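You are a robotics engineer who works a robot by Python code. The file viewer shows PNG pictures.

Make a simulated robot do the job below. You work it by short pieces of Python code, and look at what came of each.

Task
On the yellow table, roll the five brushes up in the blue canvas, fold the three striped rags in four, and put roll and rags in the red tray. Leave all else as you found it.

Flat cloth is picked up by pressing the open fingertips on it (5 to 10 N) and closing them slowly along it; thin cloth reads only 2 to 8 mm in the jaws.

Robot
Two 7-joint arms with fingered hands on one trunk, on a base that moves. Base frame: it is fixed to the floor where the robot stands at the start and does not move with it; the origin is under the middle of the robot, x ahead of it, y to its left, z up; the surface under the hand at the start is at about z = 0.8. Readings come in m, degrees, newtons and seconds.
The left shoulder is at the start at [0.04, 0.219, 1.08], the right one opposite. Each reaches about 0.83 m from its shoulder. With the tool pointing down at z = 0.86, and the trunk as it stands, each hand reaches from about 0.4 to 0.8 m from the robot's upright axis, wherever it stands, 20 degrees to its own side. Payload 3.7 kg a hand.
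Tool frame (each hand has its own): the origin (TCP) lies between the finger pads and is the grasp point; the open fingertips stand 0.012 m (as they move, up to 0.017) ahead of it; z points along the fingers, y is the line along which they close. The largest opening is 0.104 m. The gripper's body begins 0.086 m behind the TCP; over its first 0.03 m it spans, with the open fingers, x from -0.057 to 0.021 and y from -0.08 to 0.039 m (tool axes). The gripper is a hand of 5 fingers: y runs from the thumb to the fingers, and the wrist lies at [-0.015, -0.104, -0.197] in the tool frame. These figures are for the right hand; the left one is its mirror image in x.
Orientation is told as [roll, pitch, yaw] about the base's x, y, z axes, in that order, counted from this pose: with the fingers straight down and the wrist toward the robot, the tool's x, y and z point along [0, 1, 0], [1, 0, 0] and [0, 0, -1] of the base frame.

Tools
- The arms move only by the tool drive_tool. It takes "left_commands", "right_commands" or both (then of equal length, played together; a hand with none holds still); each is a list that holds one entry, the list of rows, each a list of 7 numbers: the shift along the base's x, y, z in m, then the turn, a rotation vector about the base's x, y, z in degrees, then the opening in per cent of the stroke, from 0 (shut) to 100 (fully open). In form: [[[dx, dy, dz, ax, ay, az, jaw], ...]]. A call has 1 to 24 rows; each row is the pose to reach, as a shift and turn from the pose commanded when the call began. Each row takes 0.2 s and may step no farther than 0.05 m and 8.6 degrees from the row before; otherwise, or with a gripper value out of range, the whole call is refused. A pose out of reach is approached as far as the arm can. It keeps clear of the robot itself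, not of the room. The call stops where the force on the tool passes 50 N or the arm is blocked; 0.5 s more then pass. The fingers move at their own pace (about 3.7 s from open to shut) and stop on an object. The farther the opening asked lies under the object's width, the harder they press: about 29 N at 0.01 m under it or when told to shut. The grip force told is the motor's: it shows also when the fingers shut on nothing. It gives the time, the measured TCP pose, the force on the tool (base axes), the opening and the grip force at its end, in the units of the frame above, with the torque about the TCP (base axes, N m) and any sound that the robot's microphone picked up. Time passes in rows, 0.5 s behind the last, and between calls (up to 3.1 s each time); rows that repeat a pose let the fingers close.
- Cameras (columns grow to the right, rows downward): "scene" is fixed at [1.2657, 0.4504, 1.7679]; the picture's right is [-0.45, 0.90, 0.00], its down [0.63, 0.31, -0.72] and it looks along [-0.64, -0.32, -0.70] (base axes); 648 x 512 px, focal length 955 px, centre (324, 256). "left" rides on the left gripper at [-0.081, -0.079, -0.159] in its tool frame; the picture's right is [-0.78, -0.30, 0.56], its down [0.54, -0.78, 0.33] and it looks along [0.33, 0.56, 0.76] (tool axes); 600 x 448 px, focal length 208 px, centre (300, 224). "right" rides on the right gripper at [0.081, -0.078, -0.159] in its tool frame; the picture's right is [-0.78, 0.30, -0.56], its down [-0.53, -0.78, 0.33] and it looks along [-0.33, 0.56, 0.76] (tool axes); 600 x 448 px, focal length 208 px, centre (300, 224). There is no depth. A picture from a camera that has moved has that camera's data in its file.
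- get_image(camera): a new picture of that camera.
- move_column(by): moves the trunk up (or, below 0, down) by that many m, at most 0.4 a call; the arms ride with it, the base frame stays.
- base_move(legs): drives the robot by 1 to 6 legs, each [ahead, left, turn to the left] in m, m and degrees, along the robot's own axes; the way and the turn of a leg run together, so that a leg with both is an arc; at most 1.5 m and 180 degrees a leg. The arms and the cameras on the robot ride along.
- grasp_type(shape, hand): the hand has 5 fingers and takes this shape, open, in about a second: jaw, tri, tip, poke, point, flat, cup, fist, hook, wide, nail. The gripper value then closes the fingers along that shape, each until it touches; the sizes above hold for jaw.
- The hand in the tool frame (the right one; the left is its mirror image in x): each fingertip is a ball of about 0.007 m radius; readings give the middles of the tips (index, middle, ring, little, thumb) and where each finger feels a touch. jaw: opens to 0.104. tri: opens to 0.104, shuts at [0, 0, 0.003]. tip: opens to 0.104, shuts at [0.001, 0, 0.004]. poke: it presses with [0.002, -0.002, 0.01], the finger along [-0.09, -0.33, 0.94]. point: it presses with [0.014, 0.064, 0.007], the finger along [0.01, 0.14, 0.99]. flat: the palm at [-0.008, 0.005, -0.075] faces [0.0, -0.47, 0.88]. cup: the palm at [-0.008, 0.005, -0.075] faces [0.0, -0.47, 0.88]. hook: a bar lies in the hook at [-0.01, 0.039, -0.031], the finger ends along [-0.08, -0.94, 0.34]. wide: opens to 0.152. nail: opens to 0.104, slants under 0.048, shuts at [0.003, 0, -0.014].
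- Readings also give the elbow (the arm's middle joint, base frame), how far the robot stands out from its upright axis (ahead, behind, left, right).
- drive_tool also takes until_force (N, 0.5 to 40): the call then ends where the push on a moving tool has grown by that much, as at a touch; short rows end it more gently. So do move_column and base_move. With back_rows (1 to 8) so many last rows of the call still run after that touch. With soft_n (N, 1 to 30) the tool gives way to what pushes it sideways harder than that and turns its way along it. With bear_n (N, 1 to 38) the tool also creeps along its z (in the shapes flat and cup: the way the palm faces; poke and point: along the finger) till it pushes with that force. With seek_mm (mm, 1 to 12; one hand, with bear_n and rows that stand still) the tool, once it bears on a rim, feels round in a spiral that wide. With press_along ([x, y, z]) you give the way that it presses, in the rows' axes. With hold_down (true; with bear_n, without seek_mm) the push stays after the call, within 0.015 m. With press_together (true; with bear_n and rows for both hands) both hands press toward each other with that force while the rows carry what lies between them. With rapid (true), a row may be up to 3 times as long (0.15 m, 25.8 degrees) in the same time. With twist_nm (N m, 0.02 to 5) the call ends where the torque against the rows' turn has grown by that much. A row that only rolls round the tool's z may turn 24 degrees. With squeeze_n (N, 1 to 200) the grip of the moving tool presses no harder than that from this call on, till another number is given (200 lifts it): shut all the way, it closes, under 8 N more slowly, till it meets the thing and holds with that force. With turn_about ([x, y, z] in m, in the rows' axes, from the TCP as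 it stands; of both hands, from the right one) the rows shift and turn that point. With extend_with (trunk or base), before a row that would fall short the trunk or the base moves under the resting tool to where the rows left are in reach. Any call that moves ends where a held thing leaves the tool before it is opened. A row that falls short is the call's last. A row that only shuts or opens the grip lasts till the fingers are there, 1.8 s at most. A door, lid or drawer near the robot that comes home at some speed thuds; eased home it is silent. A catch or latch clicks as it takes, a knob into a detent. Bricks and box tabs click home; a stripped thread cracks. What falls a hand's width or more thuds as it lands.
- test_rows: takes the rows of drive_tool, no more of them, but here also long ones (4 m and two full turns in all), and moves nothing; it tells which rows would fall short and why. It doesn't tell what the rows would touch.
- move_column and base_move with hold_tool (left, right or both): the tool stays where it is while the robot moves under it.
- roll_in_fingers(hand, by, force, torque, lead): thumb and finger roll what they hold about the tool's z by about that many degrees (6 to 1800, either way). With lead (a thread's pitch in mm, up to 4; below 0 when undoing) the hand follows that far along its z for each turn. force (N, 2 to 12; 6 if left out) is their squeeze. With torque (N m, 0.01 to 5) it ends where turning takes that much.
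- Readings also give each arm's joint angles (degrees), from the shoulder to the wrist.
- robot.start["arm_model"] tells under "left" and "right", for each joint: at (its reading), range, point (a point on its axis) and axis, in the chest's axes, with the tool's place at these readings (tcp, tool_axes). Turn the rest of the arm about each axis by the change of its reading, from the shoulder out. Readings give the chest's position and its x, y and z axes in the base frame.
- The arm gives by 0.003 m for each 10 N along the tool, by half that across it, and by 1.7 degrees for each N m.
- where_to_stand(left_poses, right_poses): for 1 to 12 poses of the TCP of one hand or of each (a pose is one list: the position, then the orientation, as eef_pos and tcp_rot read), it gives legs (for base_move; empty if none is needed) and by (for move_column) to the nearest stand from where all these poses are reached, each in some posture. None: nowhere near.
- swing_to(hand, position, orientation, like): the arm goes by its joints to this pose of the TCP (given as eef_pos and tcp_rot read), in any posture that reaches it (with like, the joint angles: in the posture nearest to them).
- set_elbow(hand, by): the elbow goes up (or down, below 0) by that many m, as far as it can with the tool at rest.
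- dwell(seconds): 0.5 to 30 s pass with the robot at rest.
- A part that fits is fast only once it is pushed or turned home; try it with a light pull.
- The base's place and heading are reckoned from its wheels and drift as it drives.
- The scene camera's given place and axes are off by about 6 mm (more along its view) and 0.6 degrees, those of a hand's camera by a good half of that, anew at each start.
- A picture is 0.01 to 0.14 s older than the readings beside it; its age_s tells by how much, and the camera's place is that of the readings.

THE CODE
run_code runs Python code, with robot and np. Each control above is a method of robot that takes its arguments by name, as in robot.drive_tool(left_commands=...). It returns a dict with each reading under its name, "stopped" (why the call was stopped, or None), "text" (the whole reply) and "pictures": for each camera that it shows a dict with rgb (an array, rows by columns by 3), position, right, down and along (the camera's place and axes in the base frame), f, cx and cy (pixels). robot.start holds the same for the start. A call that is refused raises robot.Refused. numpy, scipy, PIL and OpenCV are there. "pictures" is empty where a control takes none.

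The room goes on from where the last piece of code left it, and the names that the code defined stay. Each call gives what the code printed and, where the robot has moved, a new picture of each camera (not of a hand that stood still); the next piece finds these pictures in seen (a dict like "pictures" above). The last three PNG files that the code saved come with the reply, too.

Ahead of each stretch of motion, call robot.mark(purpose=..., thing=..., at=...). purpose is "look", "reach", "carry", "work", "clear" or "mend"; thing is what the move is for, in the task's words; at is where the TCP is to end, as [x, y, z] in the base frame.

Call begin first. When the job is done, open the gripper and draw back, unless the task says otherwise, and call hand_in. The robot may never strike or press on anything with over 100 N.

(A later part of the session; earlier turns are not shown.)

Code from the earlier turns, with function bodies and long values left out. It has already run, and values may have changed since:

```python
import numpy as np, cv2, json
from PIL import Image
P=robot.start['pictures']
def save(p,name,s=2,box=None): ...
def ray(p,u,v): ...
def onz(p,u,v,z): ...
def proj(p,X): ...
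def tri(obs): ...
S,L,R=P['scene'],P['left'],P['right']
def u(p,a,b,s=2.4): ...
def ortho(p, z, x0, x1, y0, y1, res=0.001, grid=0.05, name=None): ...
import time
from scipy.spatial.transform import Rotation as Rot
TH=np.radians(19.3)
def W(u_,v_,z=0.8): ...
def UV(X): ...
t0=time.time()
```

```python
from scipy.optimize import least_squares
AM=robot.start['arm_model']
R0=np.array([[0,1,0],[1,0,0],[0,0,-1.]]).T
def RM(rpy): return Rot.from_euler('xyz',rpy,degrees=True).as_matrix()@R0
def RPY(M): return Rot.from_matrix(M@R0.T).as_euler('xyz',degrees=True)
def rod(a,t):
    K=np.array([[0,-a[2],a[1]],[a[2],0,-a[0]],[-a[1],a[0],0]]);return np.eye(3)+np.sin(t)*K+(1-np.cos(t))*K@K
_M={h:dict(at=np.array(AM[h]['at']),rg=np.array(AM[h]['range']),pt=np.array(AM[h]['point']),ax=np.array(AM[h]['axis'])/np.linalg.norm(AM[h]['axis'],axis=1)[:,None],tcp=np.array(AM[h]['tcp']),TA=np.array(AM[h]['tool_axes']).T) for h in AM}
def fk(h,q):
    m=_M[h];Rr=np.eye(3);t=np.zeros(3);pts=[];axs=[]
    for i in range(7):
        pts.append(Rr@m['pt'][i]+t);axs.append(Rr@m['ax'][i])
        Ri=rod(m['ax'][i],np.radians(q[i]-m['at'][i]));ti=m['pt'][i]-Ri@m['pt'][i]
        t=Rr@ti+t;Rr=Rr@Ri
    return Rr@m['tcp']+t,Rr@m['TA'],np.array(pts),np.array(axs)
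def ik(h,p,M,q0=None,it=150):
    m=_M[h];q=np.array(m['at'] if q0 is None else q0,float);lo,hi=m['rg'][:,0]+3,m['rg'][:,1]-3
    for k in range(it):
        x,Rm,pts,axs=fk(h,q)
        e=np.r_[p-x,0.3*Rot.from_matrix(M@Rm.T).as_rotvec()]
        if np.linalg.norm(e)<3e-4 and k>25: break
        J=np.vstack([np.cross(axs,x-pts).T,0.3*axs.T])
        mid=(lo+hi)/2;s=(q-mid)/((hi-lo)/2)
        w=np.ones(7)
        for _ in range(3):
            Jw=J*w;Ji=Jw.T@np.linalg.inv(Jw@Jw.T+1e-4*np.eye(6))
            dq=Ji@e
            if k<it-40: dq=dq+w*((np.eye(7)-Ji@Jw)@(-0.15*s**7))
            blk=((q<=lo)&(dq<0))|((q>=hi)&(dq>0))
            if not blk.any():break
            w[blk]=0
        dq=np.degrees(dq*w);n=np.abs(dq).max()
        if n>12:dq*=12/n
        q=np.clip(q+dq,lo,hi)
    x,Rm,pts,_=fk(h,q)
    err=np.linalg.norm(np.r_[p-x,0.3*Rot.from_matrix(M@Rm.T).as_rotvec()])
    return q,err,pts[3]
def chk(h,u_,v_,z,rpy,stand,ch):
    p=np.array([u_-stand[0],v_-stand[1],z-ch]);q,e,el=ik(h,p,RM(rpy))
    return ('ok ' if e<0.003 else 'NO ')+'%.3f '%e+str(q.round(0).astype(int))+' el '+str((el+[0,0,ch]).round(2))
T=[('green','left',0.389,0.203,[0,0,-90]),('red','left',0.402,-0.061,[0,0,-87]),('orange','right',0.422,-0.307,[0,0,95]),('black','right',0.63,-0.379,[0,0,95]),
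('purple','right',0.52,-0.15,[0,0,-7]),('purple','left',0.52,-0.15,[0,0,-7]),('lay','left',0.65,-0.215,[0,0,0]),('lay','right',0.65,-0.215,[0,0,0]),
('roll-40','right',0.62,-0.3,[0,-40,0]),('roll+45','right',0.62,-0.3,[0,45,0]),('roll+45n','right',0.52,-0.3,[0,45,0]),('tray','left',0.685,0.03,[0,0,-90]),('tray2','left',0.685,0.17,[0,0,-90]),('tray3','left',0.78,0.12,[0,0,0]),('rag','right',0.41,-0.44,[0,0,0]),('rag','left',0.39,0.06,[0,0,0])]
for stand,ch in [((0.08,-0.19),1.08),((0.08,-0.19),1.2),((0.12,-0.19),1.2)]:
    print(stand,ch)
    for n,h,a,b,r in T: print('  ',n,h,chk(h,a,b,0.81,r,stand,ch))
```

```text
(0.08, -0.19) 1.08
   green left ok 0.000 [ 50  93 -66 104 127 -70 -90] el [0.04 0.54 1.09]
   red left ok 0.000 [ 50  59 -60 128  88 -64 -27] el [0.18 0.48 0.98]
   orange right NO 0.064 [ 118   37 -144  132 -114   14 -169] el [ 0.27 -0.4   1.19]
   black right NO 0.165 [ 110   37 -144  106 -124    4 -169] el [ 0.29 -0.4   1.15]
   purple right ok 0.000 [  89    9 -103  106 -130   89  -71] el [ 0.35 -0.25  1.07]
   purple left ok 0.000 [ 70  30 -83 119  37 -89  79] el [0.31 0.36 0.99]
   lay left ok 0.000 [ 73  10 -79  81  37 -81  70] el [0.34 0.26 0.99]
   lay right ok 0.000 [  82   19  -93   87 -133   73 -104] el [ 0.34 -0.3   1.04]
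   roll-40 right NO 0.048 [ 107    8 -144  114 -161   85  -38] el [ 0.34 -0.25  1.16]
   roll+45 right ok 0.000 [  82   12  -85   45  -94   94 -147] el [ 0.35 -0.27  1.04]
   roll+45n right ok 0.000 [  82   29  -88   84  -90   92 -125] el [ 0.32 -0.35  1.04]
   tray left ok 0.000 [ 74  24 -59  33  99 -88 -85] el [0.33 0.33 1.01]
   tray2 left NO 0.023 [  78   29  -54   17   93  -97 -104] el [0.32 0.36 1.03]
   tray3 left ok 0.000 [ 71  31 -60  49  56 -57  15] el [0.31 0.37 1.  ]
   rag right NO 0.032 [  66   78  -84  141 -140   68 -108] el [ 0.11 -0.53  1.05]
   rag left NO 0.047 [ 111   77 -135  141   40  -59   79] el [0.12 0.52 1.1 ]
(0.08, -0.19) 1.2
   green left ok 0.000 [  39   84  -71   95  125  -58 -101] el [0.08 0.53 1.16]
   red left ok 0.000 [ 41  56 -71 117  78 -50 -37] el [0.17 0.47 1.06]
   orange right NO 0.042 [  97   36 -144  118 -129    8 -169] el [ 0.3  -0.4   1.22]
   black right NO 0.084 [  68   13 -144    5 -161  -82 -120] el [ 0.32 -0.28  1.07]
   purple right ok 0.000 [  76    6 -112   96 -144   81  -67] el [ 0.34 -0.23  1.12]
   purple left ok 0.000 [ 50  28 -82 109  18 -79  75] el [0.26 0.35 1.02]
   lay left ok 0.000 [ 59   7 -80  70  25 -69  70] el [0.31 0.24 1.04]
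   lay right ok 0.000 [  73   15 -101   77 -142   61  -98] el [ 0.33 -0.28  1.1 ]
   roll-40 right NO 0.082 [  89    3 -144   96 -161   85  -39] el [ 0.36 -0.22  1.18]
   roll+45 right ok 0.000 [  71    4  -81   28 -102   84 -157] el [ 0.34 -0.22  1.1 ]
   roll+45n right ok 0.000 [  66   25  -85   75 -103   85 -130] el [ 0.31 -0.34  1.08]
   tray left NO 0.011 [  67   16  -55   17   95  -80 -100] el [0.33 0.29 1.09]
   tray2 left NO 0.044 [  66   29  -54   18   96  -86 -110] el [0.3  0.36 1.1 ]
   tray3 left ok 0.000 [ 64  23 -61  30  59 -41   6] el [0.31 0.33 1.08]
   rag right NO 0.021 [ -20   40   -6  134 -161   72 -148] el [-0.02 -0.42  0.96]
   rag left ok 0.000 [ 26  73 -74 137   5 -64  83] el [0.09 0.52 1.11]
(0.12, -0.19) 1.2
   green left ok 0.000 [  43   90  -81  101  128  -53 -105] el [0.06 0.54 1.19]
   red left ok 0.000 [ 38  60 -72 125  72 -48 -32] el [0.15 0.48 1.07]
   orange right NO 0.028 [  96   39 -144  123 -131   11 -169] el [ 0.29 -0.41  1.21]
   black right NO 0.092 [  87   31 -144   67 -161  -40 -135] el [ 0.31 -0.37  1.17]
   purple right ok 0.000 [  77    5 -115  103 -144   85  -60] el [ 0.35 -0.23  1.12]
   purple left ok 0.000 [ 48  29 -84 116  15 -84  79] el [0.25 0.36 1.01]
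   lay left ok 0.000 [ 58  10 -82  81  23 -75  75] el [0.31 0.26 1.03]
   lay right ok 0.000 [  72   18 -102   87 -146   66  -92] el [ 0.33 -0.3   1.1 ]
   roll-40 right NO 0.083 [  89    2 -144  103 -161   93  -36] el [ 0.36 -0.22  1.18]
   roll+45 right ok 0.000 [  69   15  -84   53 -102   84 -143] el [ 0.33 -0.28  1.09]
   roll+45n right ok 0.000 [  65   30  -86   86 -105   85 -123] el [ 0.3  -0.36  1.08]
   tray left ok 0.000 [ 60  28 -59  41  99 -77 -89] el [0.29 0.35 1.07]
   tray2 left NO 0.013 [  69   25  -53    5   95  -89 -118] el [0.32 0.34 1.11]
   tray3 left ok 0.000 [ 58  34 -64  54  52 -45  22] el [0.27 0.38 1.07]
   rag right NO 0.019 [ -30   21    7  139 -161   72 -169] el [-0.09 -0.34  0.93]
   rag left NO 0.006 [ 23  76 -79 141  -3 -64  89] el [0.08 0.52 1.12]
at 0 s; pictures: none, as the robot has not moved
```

```python
QN=[60,40,-70,105,70,-75,30]
def chk(h,u_,v_,z,rpy,stand,ch,q0=QN):
    p=np.array([u_-stand[0],v_-stand[1],z-ch]);q,e,el=ik(h,p,RM(rpy),q0)
    return ('ok ' if e<0.003 else 'NO ')+'%.3f '%e+str(q.round(0).astype(int))+' el '+str((el+[0,0,ch]).round(2))
T+= [('roll+55','right',0.58,-0.3,[0,55,0]),('roll-40n','right',0.55,-0.3,[0,-40,0]),('ragT','right',0.42,-0.25,[0,0,30]),('ragT','left',0.42,-0.15,[0,0,-30]),('ragG','right',0.41,-0.44,[0,0,30]),('ragG','left',0.46,-0.35,[0,0,-45])]
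for stand,ch in [((0.06,-0.19),1.08),((0.06,-0.19),1.16),((0.10,-0.19),1.16)]:
    print(stand,ch)
    for n,h,a,b,r in T: print('  ',n,h,chk(h,a,b,0.81,r,stand,ch))
```

```text
(0.06, -0.19) 1.08
   green left ok 0.000 [ 46  89 -60 101 125 -73 -89] el [0.06 0.54 1.07]
   red left ok 0.000 [ 56  59 -65 124  91 -62 -30] el [0.19 0.48 0.99]
   orange right ok 0.000 [ 58  52 -65 116  95 -67 -39] el [ 0.22 -0.46  0.98]
   black right ok 0.000 [ 71  30 -63  52 103 -85 -78] el [ 0.31 -0.36  1.  ]
   purple right ok 0.000 [ 77  10 -90 102  40 -96  97] el [ 0.35 -0.26  1.01]
   purple left ok 0.000 [ 69  29 -81 115  37 -87  75] el [0.31 0.36 0.98]
   lay left ok 0.000 [ 73   8 -78  75  37 -79  66] el [0.34 0.25 0.99]
   lay right ok 0.000 [ 71  16 -76  82  38 -78  64] el [ 0.33 -0.29  0.99]
   roll-40 right ok 0.000 [ 40  35 -66 111 -23 -68  78] el [ 0.22 -0.39  0.88]
   roll+45 right ok 0.000 [ 82   6 -82  32  83 -95  25] el [ 0.35 -0.23  1.04]
   roll+45n right ok 0.000 [ 82  26 -89  78  90 -92  52] el [ 0.33 -0.34  1.04]
   tray left NO 0.011 [  82   11  -57    5   95  -90 -100] el [0.35 0.26 1.05]
   tray2 left NO 0.036 [  82   25  -58    6   96  -95 -109] el [0.33 0.34 1.05]
   tray3 left ok 0.000 [ 75  26 -63  37  61 -54   9] el [0.32 0.34 1.01]
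   rag right NO 0.015 [ 63  77 -81 141  39 -70  72] el [ 0.12 -0.52  1.04]
   rag left NO 0.031 [  92   78 -113  141   40  -64   77] el [0.12 0.52 1.08]
   roll+55 right ok 0.000 [  82    7  -88   34   93 -101   27] el [ 0.35 -0.24  1.04]
   roll-40n right ok 0.000 [ 35  39 -70 124 -29 -77  79] el [ 0.19 -0.4   0.87]
   ragT right ok 0.000 [ 61  41 -78 136  38 -81  60] el [ 0.26 -0.41  0.96]
   ragT left ok 0.000 [ 63  37 -80 134  37 -83  62] el [0.27 0.4  0.96]
   ragG right ok 0.000 [ 48  85 -64 138  57 -48  31] el [ 0.08 -0.53  1.06]
   ragG left ok 0.000 [ 69   3 -83  99  42 -74  50] el [0.34 0.22 0.97]
(0.06, -0.19) 1.16
   green left ok 0.000 [ 38  84 -62  95 123 -65 -96] el [0.08 0.53 1.13]
   red left ok 0.000 [ 48  57 -71 118  84 -54 -36] el [0.18 0.47 1.04]
   orange right ok 0.000 [ 51  51 -70 111  89 -60 -46] el [ 0.21 -0.45  1.03]
   black right ok 0.000 [ 65  26 -63  44 101 -80 -87] el [ 0.31 -0.34  1.05]
   purple right ok 0.000 [ 60  10 -86  97  24 -93  91] el [ 0.31 -0.25  1.01]
   purple left ok 0.000 [ 55  28 -79 109  24 -81  72] el [0.28 0.35 1.  ]
   lay left ok 0.000 [ 64   6 -78  69  29 -71  66] el [0.32 0.23 1.02]
   lay right ok 0.000 [ 62  14 -76  76  30 -71  64] el [ 0.32 -0.28  1.02]
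   roll-40 right ok 0.000 [ 30  31 -64 100 -36 -58  85] el [ 0.19 -0.37  0.92]
   roll+45 right ok 0.000 [ 76  -3 -79  13  77 -86  16] el [ 0.35 -0.19  1.09]
   roll+45n right ok 0.000 [ 71  24 -85  73  80 -88  48] el [ 0.32 -0.33  1.07]
   tray left NO 0.017 [  74   12  -58    5   97  -83 -104] el [0.34 0.27 1.09]
   tray2 left NO 0.047 [  74   24  -58    7   97  -88 -113] el [0.33 0.33 1.09]
   tray3 left ok 0.000 [ 70  19 -62  21  64 -43   0] el [0.33 0.31 1.07]
   rag right ok 0.000 [ 36  73 -71 137  19 -66  76] el [ 0.11 -0.52  1.07]
   rag left ok 0.000 [ 34  75 -72 140  16 -67  79] el [0.1  0.52 1.08]
   roll+55 right ok 0.000 [ 75  -2 -84  14  85 -94  16] el [ 0.34 -0.19  1.08]
   roll-40n right ok 0.000 [ 25  36 -68 112 -41 -67  87] el [ 0.16 -0.39  0.92]
   ragT right ok 0.000 [ 47  41 -79 129  24 -73  56] el [ 0.23 -0.41  0.99]
   ragT left ok 0.000 [ 48  37 -80 128  23 -75  58] el [0.24 0.4  0.99]
   ragG right ok 0.000 [ 37  80 -70 131  40 -40  37] el [ 0.09 -0.53  1.1 ]
   ragG left ok 0.000 [ 58   3 -84  94  32 -68  47] el [0.31 0.22 0.99]
(0.1, -0.19) 1.16
   green left ok 0.000 [ 37  91 -68 102 127 -59 -99] el [0.05 0.54 1.15]
   red left ok 0.000 [ 46  61 -73 126  79 -51 -31] el [0.17 0.49 1.05]
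   orange right ok 0.000 [ 49  55 -72 119  85 -57 -41] el [ 0.19 -0.47  1.03]
   black right ok 0.000 [ 60  35 -63  62 101 -77 -78] el [ 0.28 -0.39  1.03]
   purple right ok 0.000 [ 60  10 -89 104  23 -98  96] el [ 0.31 -0.26  1.  ]
   purple left ok 0.000 [ 54  29 -82 117  21 -86  77] el [0.27 0.36 0.99]
   lay left ok 0.000 [ 62  10 -79  80  27 -77  72] el [0.32 0.25 1.01]
   lay right ok 0.000 [ 60  18 -77  87  28 -76  69] el [ 0.31 -0.3   1.01]
   roll-40 right ok 0.000 [ 27  34 -66 107 -38 -64  86] el [ 0.17 -0.38  0.92]
   roll+45 right ok 0.000 [ 73  14 -82  49  79 -88  35] el [ 0.34 -0.27  1.07]
   roll+45n right ok 0.000 [ 70  29 -86  85  80 -88  56] el [ 0.31 -0.36  1.06]
   tray left ok 0.000 [ 66  26 -61  36 100 -80 -89] el [0.31 0.34 1.05]
   tray2 left NO 0.020 [  70   30  -56   17   97  -90 -109] el [0.31 0.36 1.07]
   tray3 left ok 0.000 [ 64  33 -64  50  56 -48  18] el [0.29 0.38 1.05]
   rag right NO 0.010 [ 37  76 -78 141  13 -65  82] el [ 0.1  -0.52  1.09]
   rag left NO 0.023 [  59   78 -105  141    9  -62   89] el [0.11 0.52 1.11]
   roll+55 right ok 0.000 [ 73  14 -86  49  88 -93  35] el [ 0.34 -0.28  1.07]
   roll-40n right ok 0.000 [ 21  38 -71 118 -45 -71  87] el [ 0.14 -0.4   0.92]
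   ragT right ok 0.000 [ 44  42 -81 136  18 -78  60] el [ 0.21 -0.42  0.98]
   ragT left ok 0.000 [ 45  38 -83 134  18 -80  62] el [0.23 0.4  0.98]
   ragG right ok 0.000 [ 33  85 -72 137  30 -38  45] el [ 0.07 -0.53  1.12]
   ragG left ok 0.000 [ 56   3 -87 101  28 -73  52] el [0.3  0.22 0.98]
at 0 s; pictures: none, as the robot has not moved
```

```python
from scipy.spatial.transform import Slerp
from scipy.interpolate import PchipInterpolator
RT=Rot.from_euler('z',TH).as_matrix()     # table frame -> base frame
ST=dict(robot.start); LOG=[]
JAW={'left':100.,'right':100.}
def upd(r):
    for k,v in r.items():
        if k not in('pictures',): ST[k]=v
    return r
def tp(h): return RT.T@np.array(ST[h+'_eef_pos'])
def tR(h): return RT.T@RM(ST[h+'_tcp_rot'])
def tips(h): return tp(h)+np.array(ST[h+'_fingertips'])@tR(h).T
def tcam(p):
    q=dict(p)
    for k in('position','right','down','along'): q[k]=RT.T@np.array(p[k])
    return q
def show(hs=('left','right')):
    if isinstance(hs,str): hs=[hs]
    for h in hs:
        print(h,'uvz',tp(h).round(4),'rpy',RPY(tR(h)).round(1),'F',(RT.T@np.array(ST[h+'_contact_force'])).round(1),'w',ST[h+'_width'],'g',ST[h+'_grip_force'],'q',np.round(ST[h+'_joint angles']).astype(int),'el',(RT.T@np.array(ST[h+'_elbow'])).round(2))
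    print('  t',ST['t'],'stopped',ST['stopped'])
def mark(purpose,thing,at): robot.mark(purpose=purpose,thing=thing,at=[round(float(x),4) for x in RT@np.array(at,float)])
D=W(0.08,-0.19)[:2]-np.array([-0.003,0.0003]); th=np.radians(19.1)
a=-(np.radians(0.2)+th/2)
leg=np.array([[np.cos(a),-np.sin(a)],[np.sin(a),np.cos(a)]])@D*(th/2)/np.sin(th/2)
print(leg)
mark('reach','brushes',[0.51,0.05,1.10])
r=upd(robot.move_column(by=0.08)); print(r['text'])
r=upd(robot.base_move(legs=[[float(leg[0]),float(leg[1]),19.1]])); print(r['text'])
show()
```

```text
[ 0.11384614 -0.17571035]
t: 1.6
left_eef_pos: [0.4313, 0.2405, 1.1033]
left_tcp_rot: [-0.1, 0.4, 0.3]
left_contact_force: [0.0, 0.2, 0.0]
left_ft_torque: [-0.02, -0.01, -0.02]
left_width: 0.1037
left_grip_force: 0.1
left_shape: jaw
left_fingertips: [[-0.0056, 0.0583, 0.003], [0.0105, 0.059, 0.0043], [0.0286, 0.0607, -0.0002], [0.0427, 0.0569, -0.0193], [-0.0001, -0.0591, 0.0016]]
left_joint angles: [81.1, 58.1, -47.9, 124.6, 72.0, -103.4, 56.0]
left_elbow: [0.2201, 0.4812, 1.148]
right_eef_pos: [0.5609, -0.1819, 1.0507]
right_tcp_rot: [0.3, -0.2, -0.2]
right_contact_force: [-0.3, 0.1, 0.0]
right_ft_torque: [-0.01, -0.05, 0.0]
right_width: 0.1037
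right_grip_force: 0.0
right_shape: jaw
right_fingertips: [[0.0062, 0.0578, 0.0024], [-0.011, 0.0588, 0.0039], [-0.0285, 0.0585, -0.0003], [-0.0432, 0.0569, -0.0189], [0.0, -0.0595, 0.0023]]
right_joint angles: [76.5, 38.6, -54.6, 100.2, -127.0, 94.5, -131.9]
right_elbow: [0.294, -0.404, 1.113]
trunk travel left (down, up): [-0.397, 0.074]
robot x, y, heading: [-0.003, 0.0003, 0.2]
stands out: [0.64, 0.34, 0.56, 0.48]
chest position: [0.0028, 0.0007, 1.1618]
chest axes: [[1.0, 0.0, -0.0024], [0.0, 1.0, -0.0005], [0.0024, 0.0005, 1.0]]
t: 3.8
left_eef_pos: [0.4671, 0.2144, 1.1041]
left_tcp_rot: [0.0, 0.4, 19.6]
left_contact_force: [-0.1, 0.2, 0.0]
left_ft_torque: [-0.03, -0.03, -0.03]
left_width: 0.1037
left_grip_force: 0.0
left_shape: jaw
left_fingertips: [[-0.0056, 0.0583, 0.003], [0.0105, 0.059, 0.0043], [0.0286, 0.0607, -0.0002], [0.0427, 0.0569, -0.0193], [-0.0001, -0.0591, 0.0016]]
left_joint angles: [81.2, 58.1, -47.8, 124.6, 72.1, -103.6, 56.0]
left_elbow: [0.189, 0.372, 1.148]
right_eef_pos: [0.7298, -0.1407, 1.0518]
right_tcp_rot: [0.3, -0.2, 19.1]
right_contact_force: [-0.2, -0.1, 0.2]
right_ft_torque: [0.01, -0.03, -0.01]
right_width: 0.1037
right_grip_force: 0.0
right_shape: jaw
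right_fingertips: [[0.0062, 0.0578, 0.0024], [-0.011, 0.0588, 0.0039], [-0.0285, 0.0585, -0.0003], [-0.0432, 0.0569, -0.0189], [0.0, -0.0595, 0.0023]]
right_joint angles: [76.6, 38.5, -54.5, 100.2, -127.0, 94.6, -131.9]
right_elbow: [0.5509, -0.438, 1.114]
trunk travel left (down, up): [-0.399, 0.072]
robot x, y, heading: [0.1441, -0.1536, 19.4]
stands out: [0.64, 0.34, 0.56, 0.48]
chest position: [0.1427, -0.1537, 1.1618]
chest axes: [[0.9435, 0.3315, -0.0025], [-0.3315, 0.9435, 0.0], [0.0024, 0.0009, 1.0]]
left uvz [0.5117 0.048  1.1041] rpy [0.  0.4 0.3] F [-0.   0.2  0. ] w 0.1037 g 0.0 q [  81   58  -48  125   72 -104   56] el [0.3  0.29 1.15]
right uvz [ 0.6423 -0.374   1.0518] rpy [ 0.3 -0.2 -0.2] F [-0.2 -0.   0.2] w 0.1037 g 0.0 q [  77   38  -54  100 -127   95 -132] el [ 0.38 -0.6   1.11]
  t 3.8 stopped None
at 4 s; pictures: scene, right, left
```

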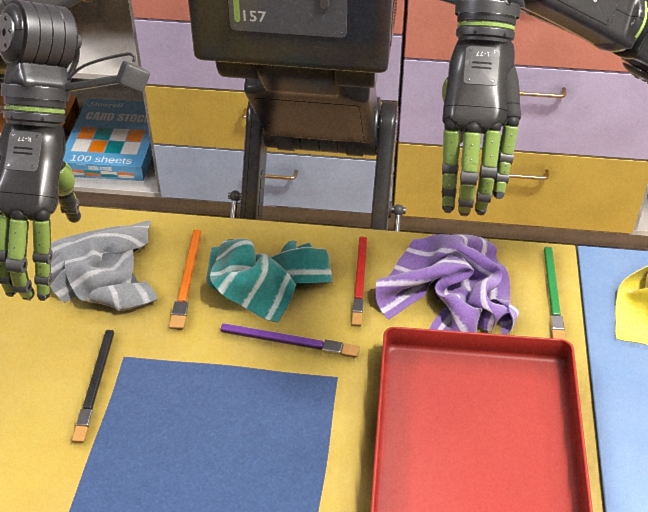

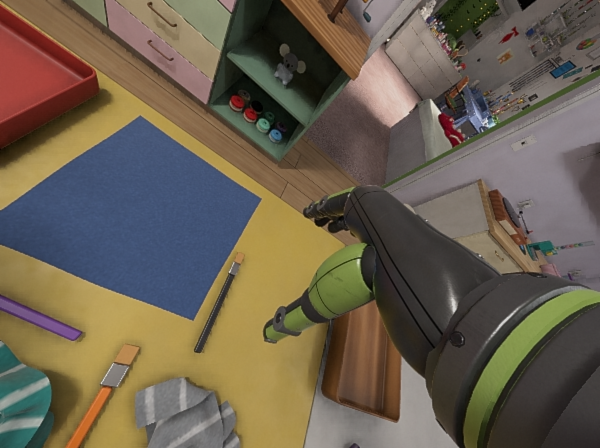

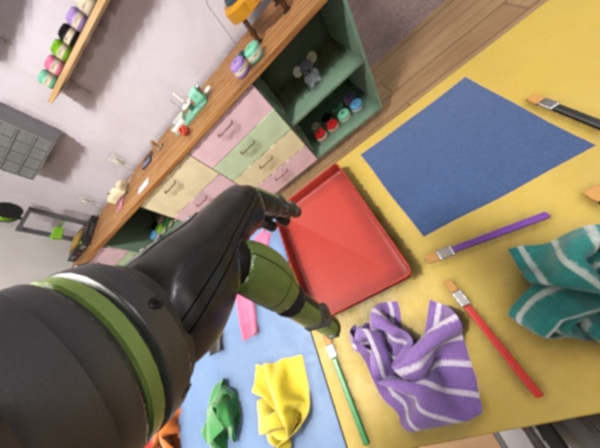

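```python
def grab(c):
    r=robot.get_image(camera=c); p=r['pictures'][c]; return tcam(p)
S1,L1,R1=[tcam(seen[k]) for k in('scene','left','right')]
S0,L0,R0c=tcam(S),tcam(L),tcam(R)
POSE1={h:(tp(h),tR(h),tips(h)) for h in('left','right')}
def zoom(p,name,box=None,s=3,pts=None,tick=20):
    H_,W_=p['rgb'].shape[:2]
    if box is None: box=(0,0,W_,H_)
    box=[int(b) for b in box]
    im=np.array(Image.fromarray(p['rgb']).crop(box).resize((int((box[2]-box[0])*s),int((box[3]-box[1])*s)),Image.BICUBIC))
    for x in range(int(np.ceil(box[0]/tick))*tick,box[2],tick):
        c=int((x-box[0])*s); cv2.line(im,(c,0),(c,8),(255,255,255),1); cv2.putText(im,str(x),(c+2,18),0,0.4,(0,0,0),3);cv2.putText(im,str(x),(c+2,18),0,0.4,(255,255,255),1)
    for y in range(int(np.ceil(box[1]/tick))*tick,box[3],tick):
        c=int((y-box[1])*s); cv2.line(im,(0,c),(8,c),(255,255,255),1); cv2.putText(im,str(y),(10,c+4),0,0.4,(0,0,0),3);cv2.putText(im,str(y),(10,c+4),0,0.4,(255,255,255),1)
    if pts is not None:
        for q in np.atleast_2d(proj(p,pts)):
            cv2.drawMarker(im,(int((q[0]-box[0])*s),int((q[1]-box[1])*s)),(255,0,255),cv2.MARKER_CROSS,12,1)
    Image.fromarray(im).save(name); return im
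allt=np.vstack([tips('left'),tips('right')])
zoom(S1,'a.png',(0,150,648,512),3,allt)
zoom(L1,'b.png',(240,40,600,448),4,tips('left'))
zoom(R1,'c.png',(0,80,380,448),4,tips('right'))
```

```text
at 4 s; pictures: a.png, b.png, c.png
```

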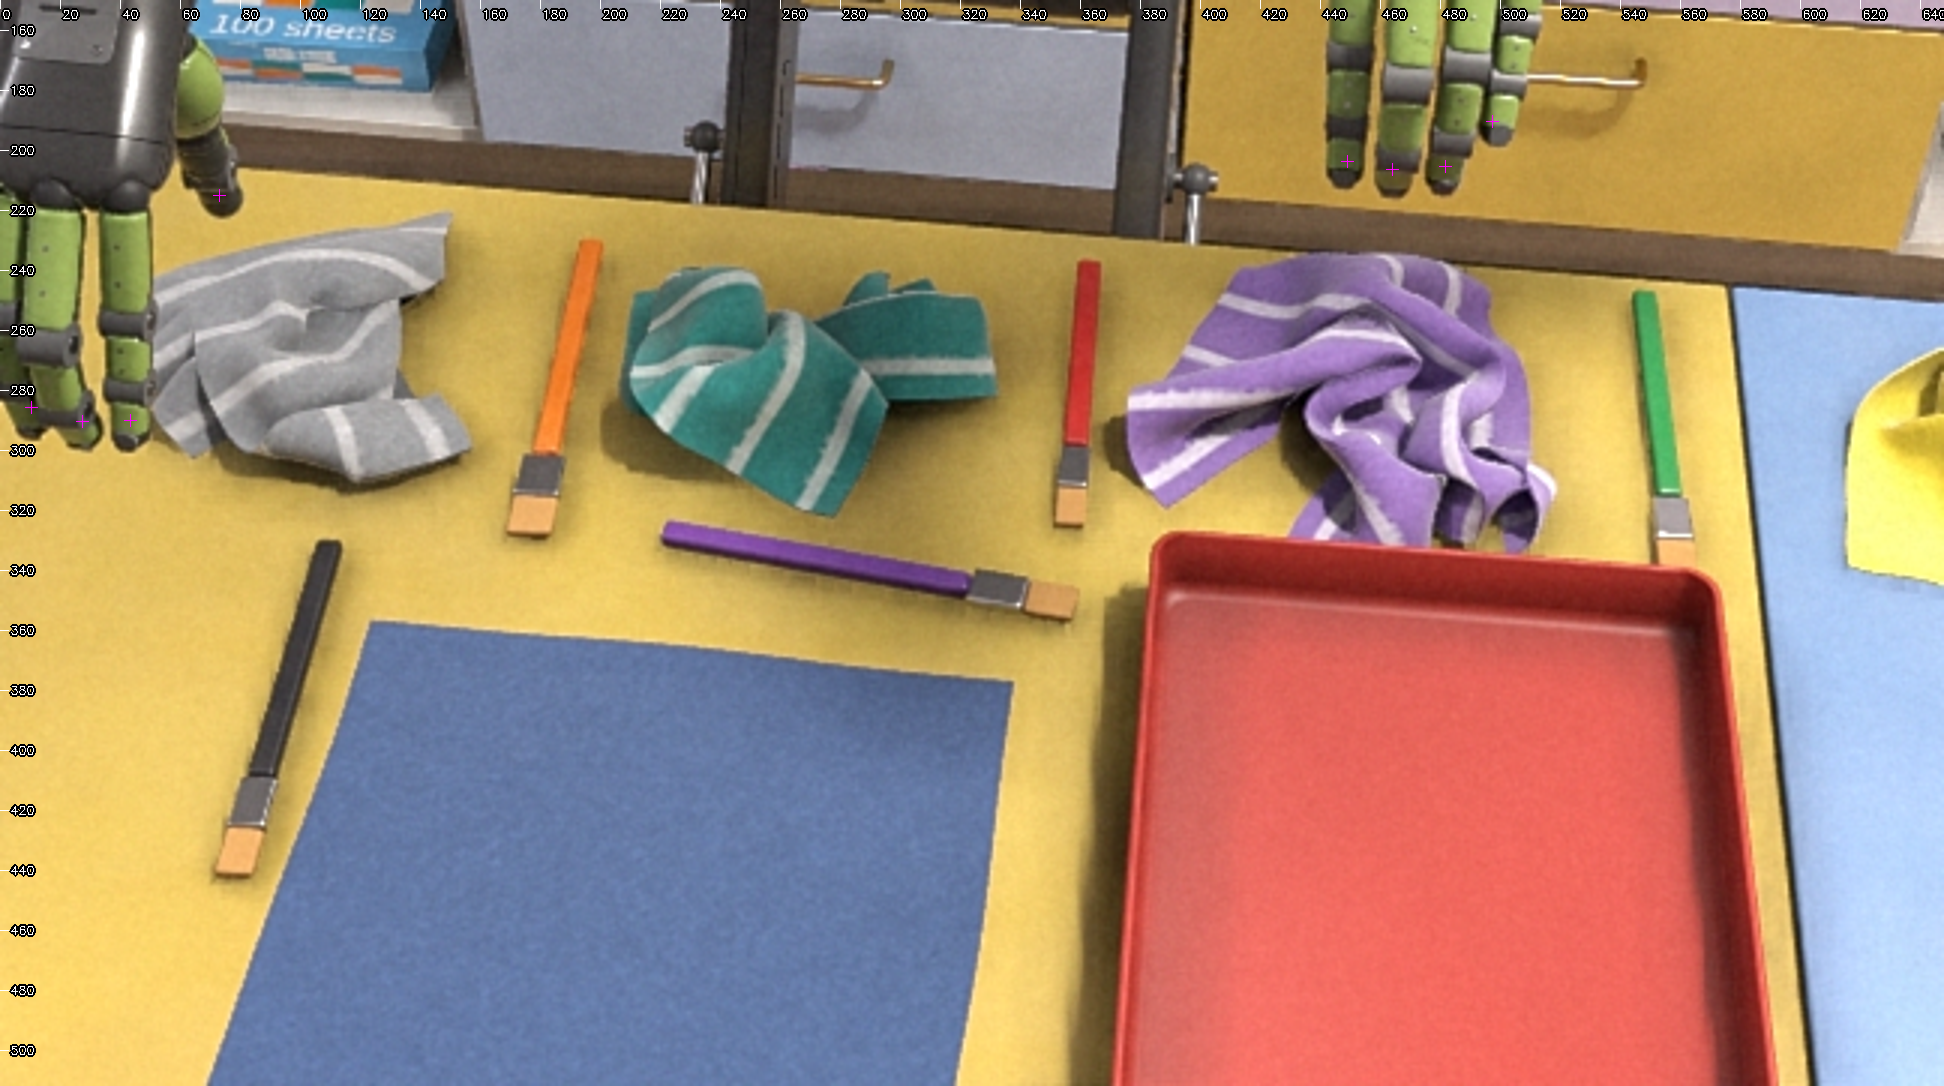

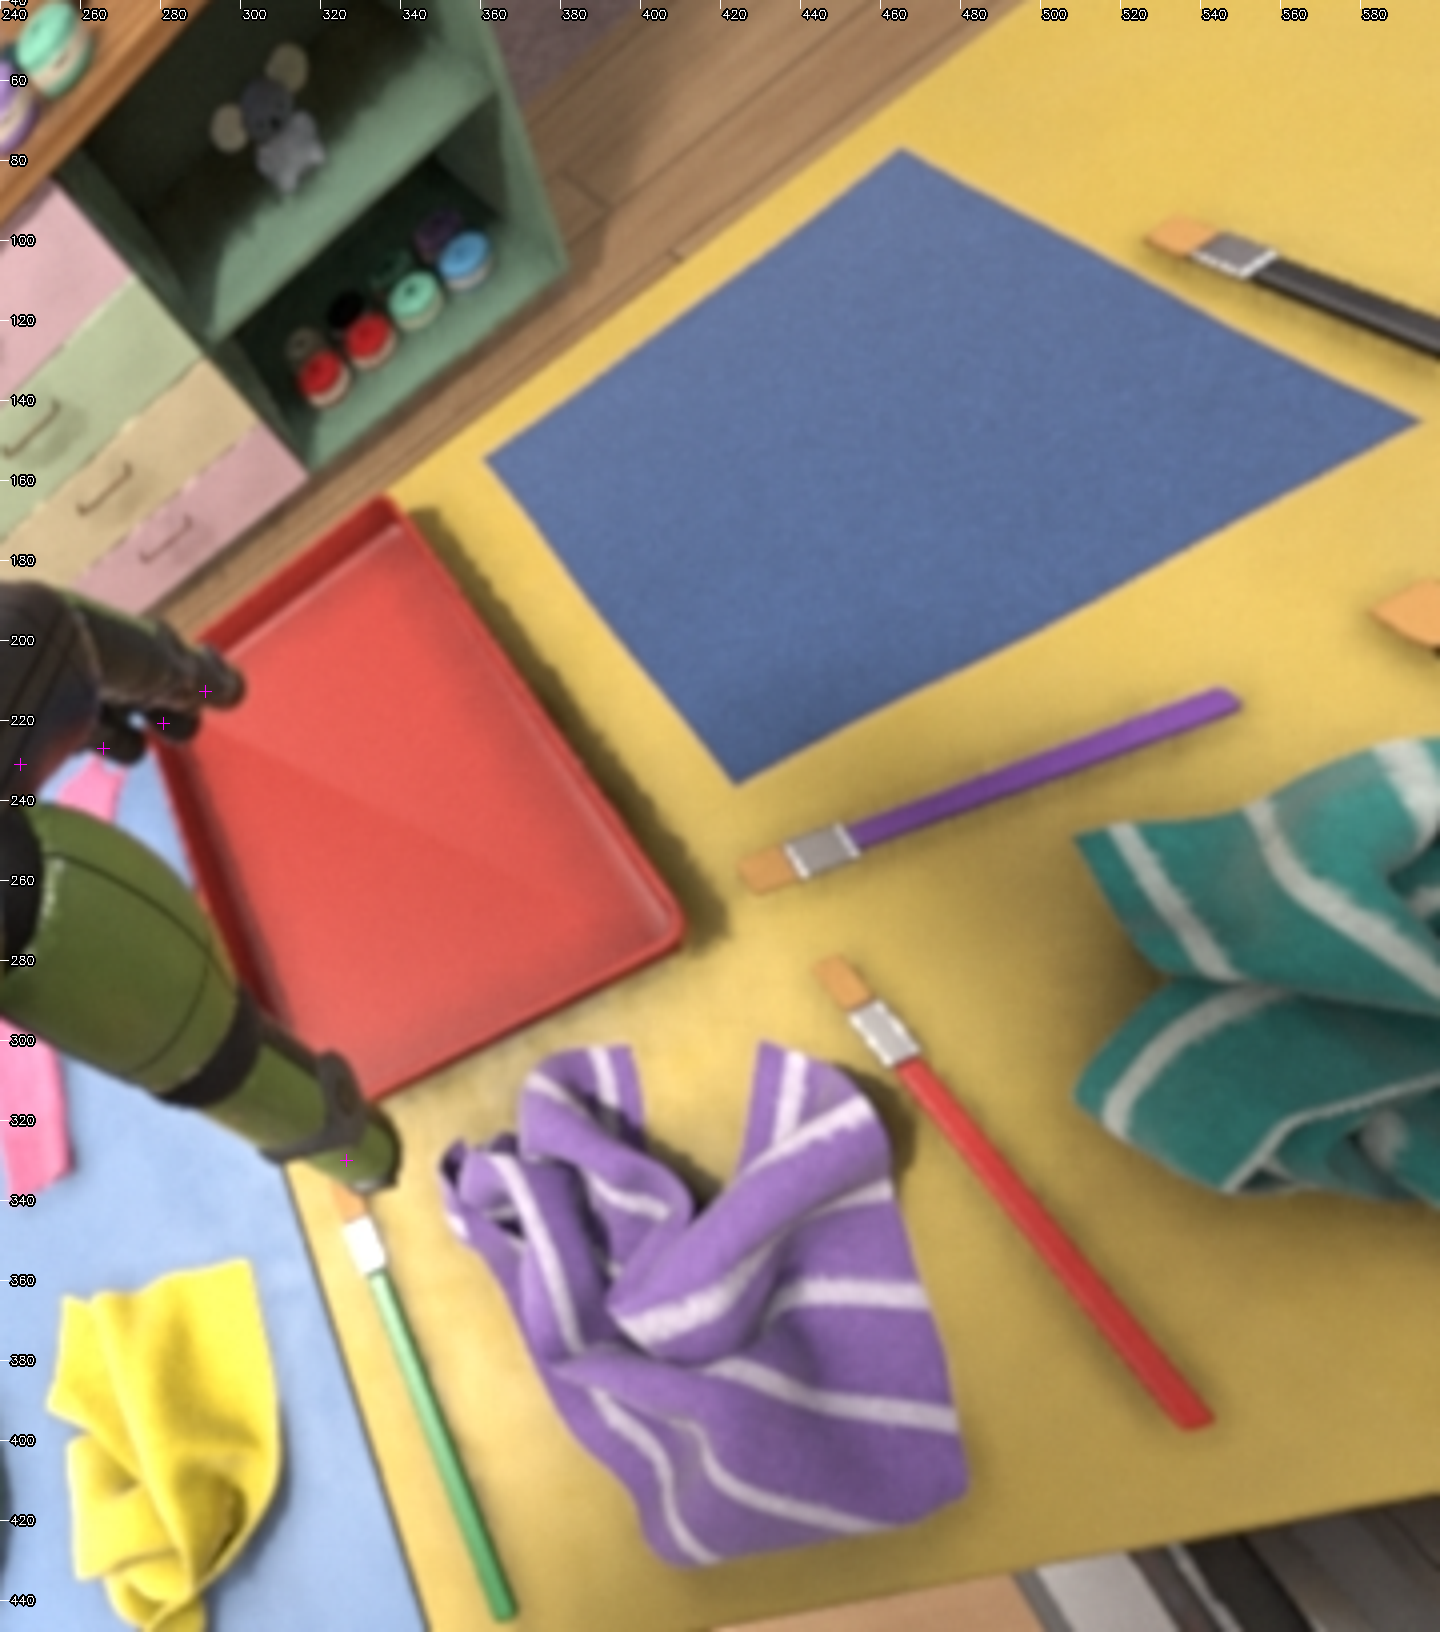

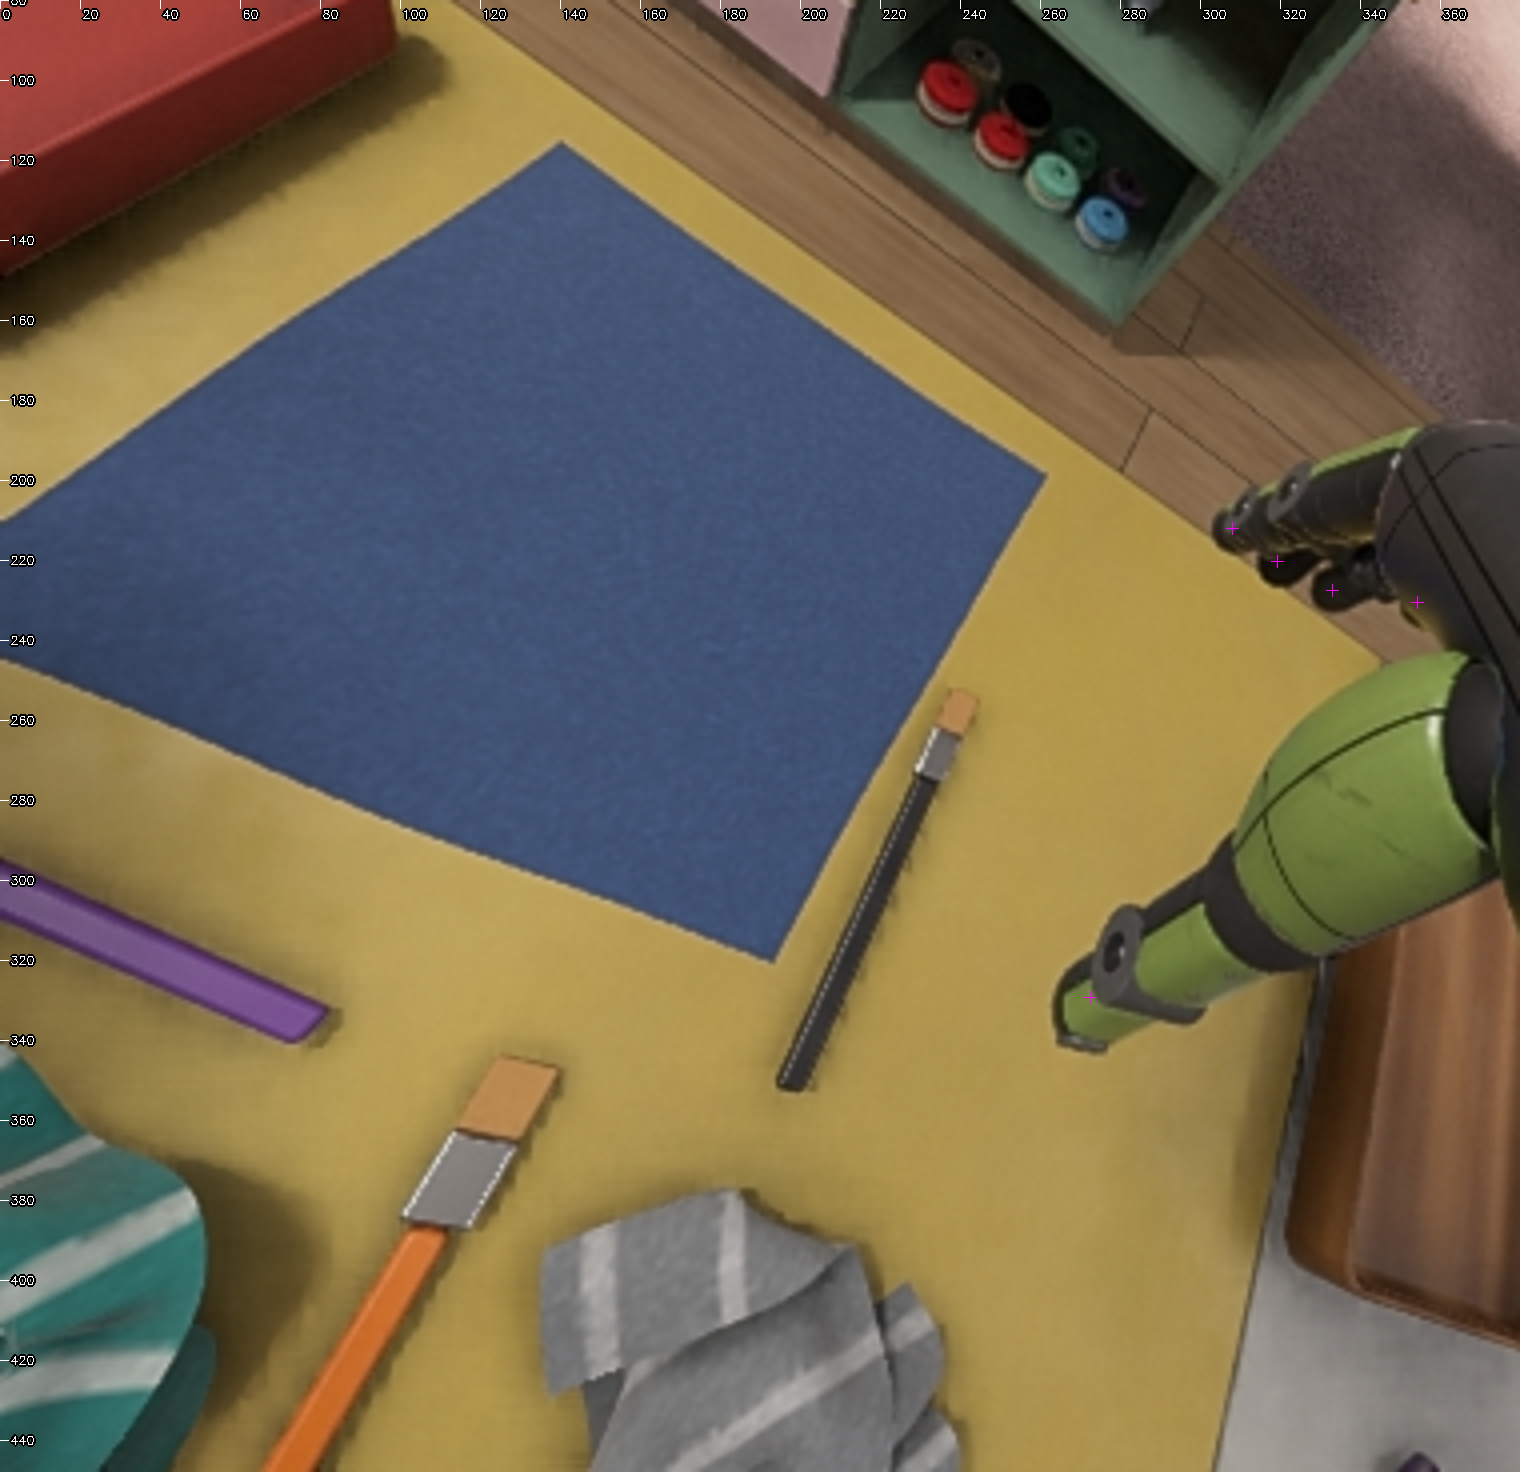

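```python
cs=lambda x,y:('S',x/3,150+y/3); cl=lambda x,y:('L1',240+x/4,40+y/4); cr=lambda x,y:('R1',x/4,80+y/4)
l0=lambda x,y:('L0',x/2.4,y/2.4); r0=lambda x,y:('R0',x/2.4,y/2.4)
OBS={'cNR':[cs(371,621),cl(1422,421),cr(774,964),l0(1216,166),r0(595,531)],
'cNL':[cs(1014,682),cl(736,786),l0(952,463),r0(3,377)],
'cFR':[cl(901,147),cr(1047,475),l0(916,144),r0(632,268)],
'cFL':[cl(483,458),cr(561,141),l0(752,351),r0(256,56)],
'black_e':[cs(329,541),cr(791,1087),l0(1320,122),r0(627,585)],
'black_f':[cs(253,800),cl(1235,254),cr(937,753),l0(1095,130),r0(634,421)],
'purple_e':[cs(666,531),cl(1230,697),cr(311,1026),l0(1194,317),r0(385,575)],
'purple_f':[cs(997,588),cl(822,851),l0(1013,478)],
'orange_f':[cs(539,473),cr(460,1179),l0(1318,243),r0(492,639)],
'orange_e':[cs(591,241),r0(446,966)],
'red_f':[cs(1073,464),cl(884,1032),l0(1092,567)],
'red_e':[cs(1089,261),cl(1199,1422),l0(1397,727)],
'green_f':[cs(1671,516),cl(365,1245),l0(819,851)],
'green_e':[cs(1644,293),cl(507,1616)],
'prag':[cs(1167,508),cl(761,1041),l0(1024,602)],
'trag':[cs(836,516),cl(1073,836),l0(1149,415),r0(190,590)],
'grag':[cs(471,449),cr(543,1247),r0(548,663)],
'grag2':[cs(453,211),r0(592,961)]}
tl,tr=POSE1['left'][2],POSE1['right'][2]
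FIX=[(tr[0],cs(129,432)),(tr[1],cs(83,430)),(tl[0],cs(1345,170)),(tl[1],cs(1393,178)),(tl[2],cs(1443,175)),(tl[3],cs(1497,127))]
FIXH=[(tl[0],cl(222,688)),(tr[0],cr(1233,530)),(tr[1],cr(1281,564)),(tr[2],cr(1334,590))]
def corr(p,d):
    q=dict(p);A=np.stack([p['right'],p['down'],p['along']],1)
    q['position']=p['position']+A@d[:3];A2=A@Rot.from_rotvec(d[3:6]).as_matrix()
    q['right'],q['down'],q['along']=A2.T;return q
def drift(p,d):
    q=dict(p);Rz=Rot.from_euler('z',d[2]).as_matrix()
    q['position']=Rz@p['position']+[d[0],d[1],0]
    for k in('right','down','along'):q[k]=Rz@p[k]
    return q
names=list(OBS)
def cams(x):
    return {'S':corr(S1,x[0:6]),'L1':corr(L1,x[6:12]),'R1':corr(R1,x[12:18]),'L0':drift(corr(L0,x[6:12]),x[18:21]),'R0':drift(corr(R0c,x[12:18]),x[18:21])}
C0=cams(np.zeros(23))
X0=np.array([tri([(C0[c],a,b) for c,a,b in OBS[n]])[0] for n in names])
def resid(x):
    C=cams(x);X=x[23:].reshape(-1,3);r=[]
    for n,Xi in zip(names,X):
        for c,a,b in OBS[n]: r+=list((proj(C[c],Xi)-[a,b])/0.7)
        if n[0]=='c': r.append((Xi[2]-x[21])/0.001)
        if n[-2:] in('_e','_f'): r.append((Xi[2]-x[22])/0.0015)
    for Xi,(c,a,b) in FIX: r+=list((proj(C[c],Xi)-[a,b])/4)
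    for Xi,(c,a,b) in FIXH: r+=list((proj(C[c],Xi)-[a,b])/2.5)
    r+=list(x[0:3]/0.008)+list(x[3:6]/0.008)
    for o in(6,12): r+=list(x[o:o+3]/0.004)+list(x[o+3:o+6]/0.007)
    r+=list(x[18:21]/[0.005,0.005,0.008])
    return np.array(r)
sol=least_squares(resid,np.r_[np.zeros(21),0.795,0.802,X0.ravel()],loss='soft_l1')
x=sol.x;print('rms',np.sqrt(np.mean(sol.fun**2)));print(x[:6].round(4),x[6:12].round(4),x[12:18].round(4),x[18:23].round(4),sep='\n')
PT=dict(zip(names,x[23:].reshape(-1,3)))
for n in names: print(n,PT[n].round(4))
CAL={'scene':x[0:6].copy(),'left':x[6:12].copy(),'right':x[12:18].copy()}
for b in('green','red','purple','orange','black'):
    d=PT[b+'_f']-PT[b+'_e'];print(b,np.linalg.norm(d).round(3),np.degrees(np.arctan2(d[1],d[0])).round(1))
Sc=corr(S1,CAL['scene'])
ortho(Sc,0.802,0.27,0.80,-0.55,0.28,0.0005,name='a.png');
```

```text
rms 0.4606315140827691
[ 0.0026  0.0002  0.003   0.0028 -0.003  -0.0009]
[-0.0045 -0.0007 -0.0069  0.0056 -0.0024 -0.0014]
[-0.0012 -0.001  -0.0011 -0.0075 -0.0009 -0.0117]
[-3.000e-04  2.100e-03  2.300e-03  7.989e-01  8.050e-01]
cNR [ 0.5751 -0.3558  0.7987]
cNL [ 0.573  -0.0738  0.799 ]
cFR [ 0.8575 -0.3553  0.7987]
cFL [ 0.8559 -0.0736  0.7991]
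black_e [ 0.5374 -0.3851  0.8056]
black_f [ 0.6789 -0.3746  0.8052]
purple_e [ 0.5119 -0.2378  0.8042]
purple_f [ 0.5265 -0.086   0.8047]
orange_f [ 0.4859 -0.3014  0.8052]
orange_e [ 0.328  -0.3127  0.8045]
red_f [ 0.4495 -0.0603  0.8053]
red_e [ 0.3129 -0.0672  0.8053]
green_f [0.4468 0.209  0.8053]
green_e [0.3004 0.2021 0.8045]
prag [ 0.4648 -0.0165  0.799 ]
trag [ 0.4896 -0.1651  0.8003]
grag [ 0.4755 -0.3357  0.8064]
grag2 [ 0.3212 -0.3849  0.81  ]
green 0.147 2.7
red 0.137 2.9
purple 0.153 84.5
orange 0.158 4.1
black 0.142 4.3
at 4 s; pictures: a.png
```

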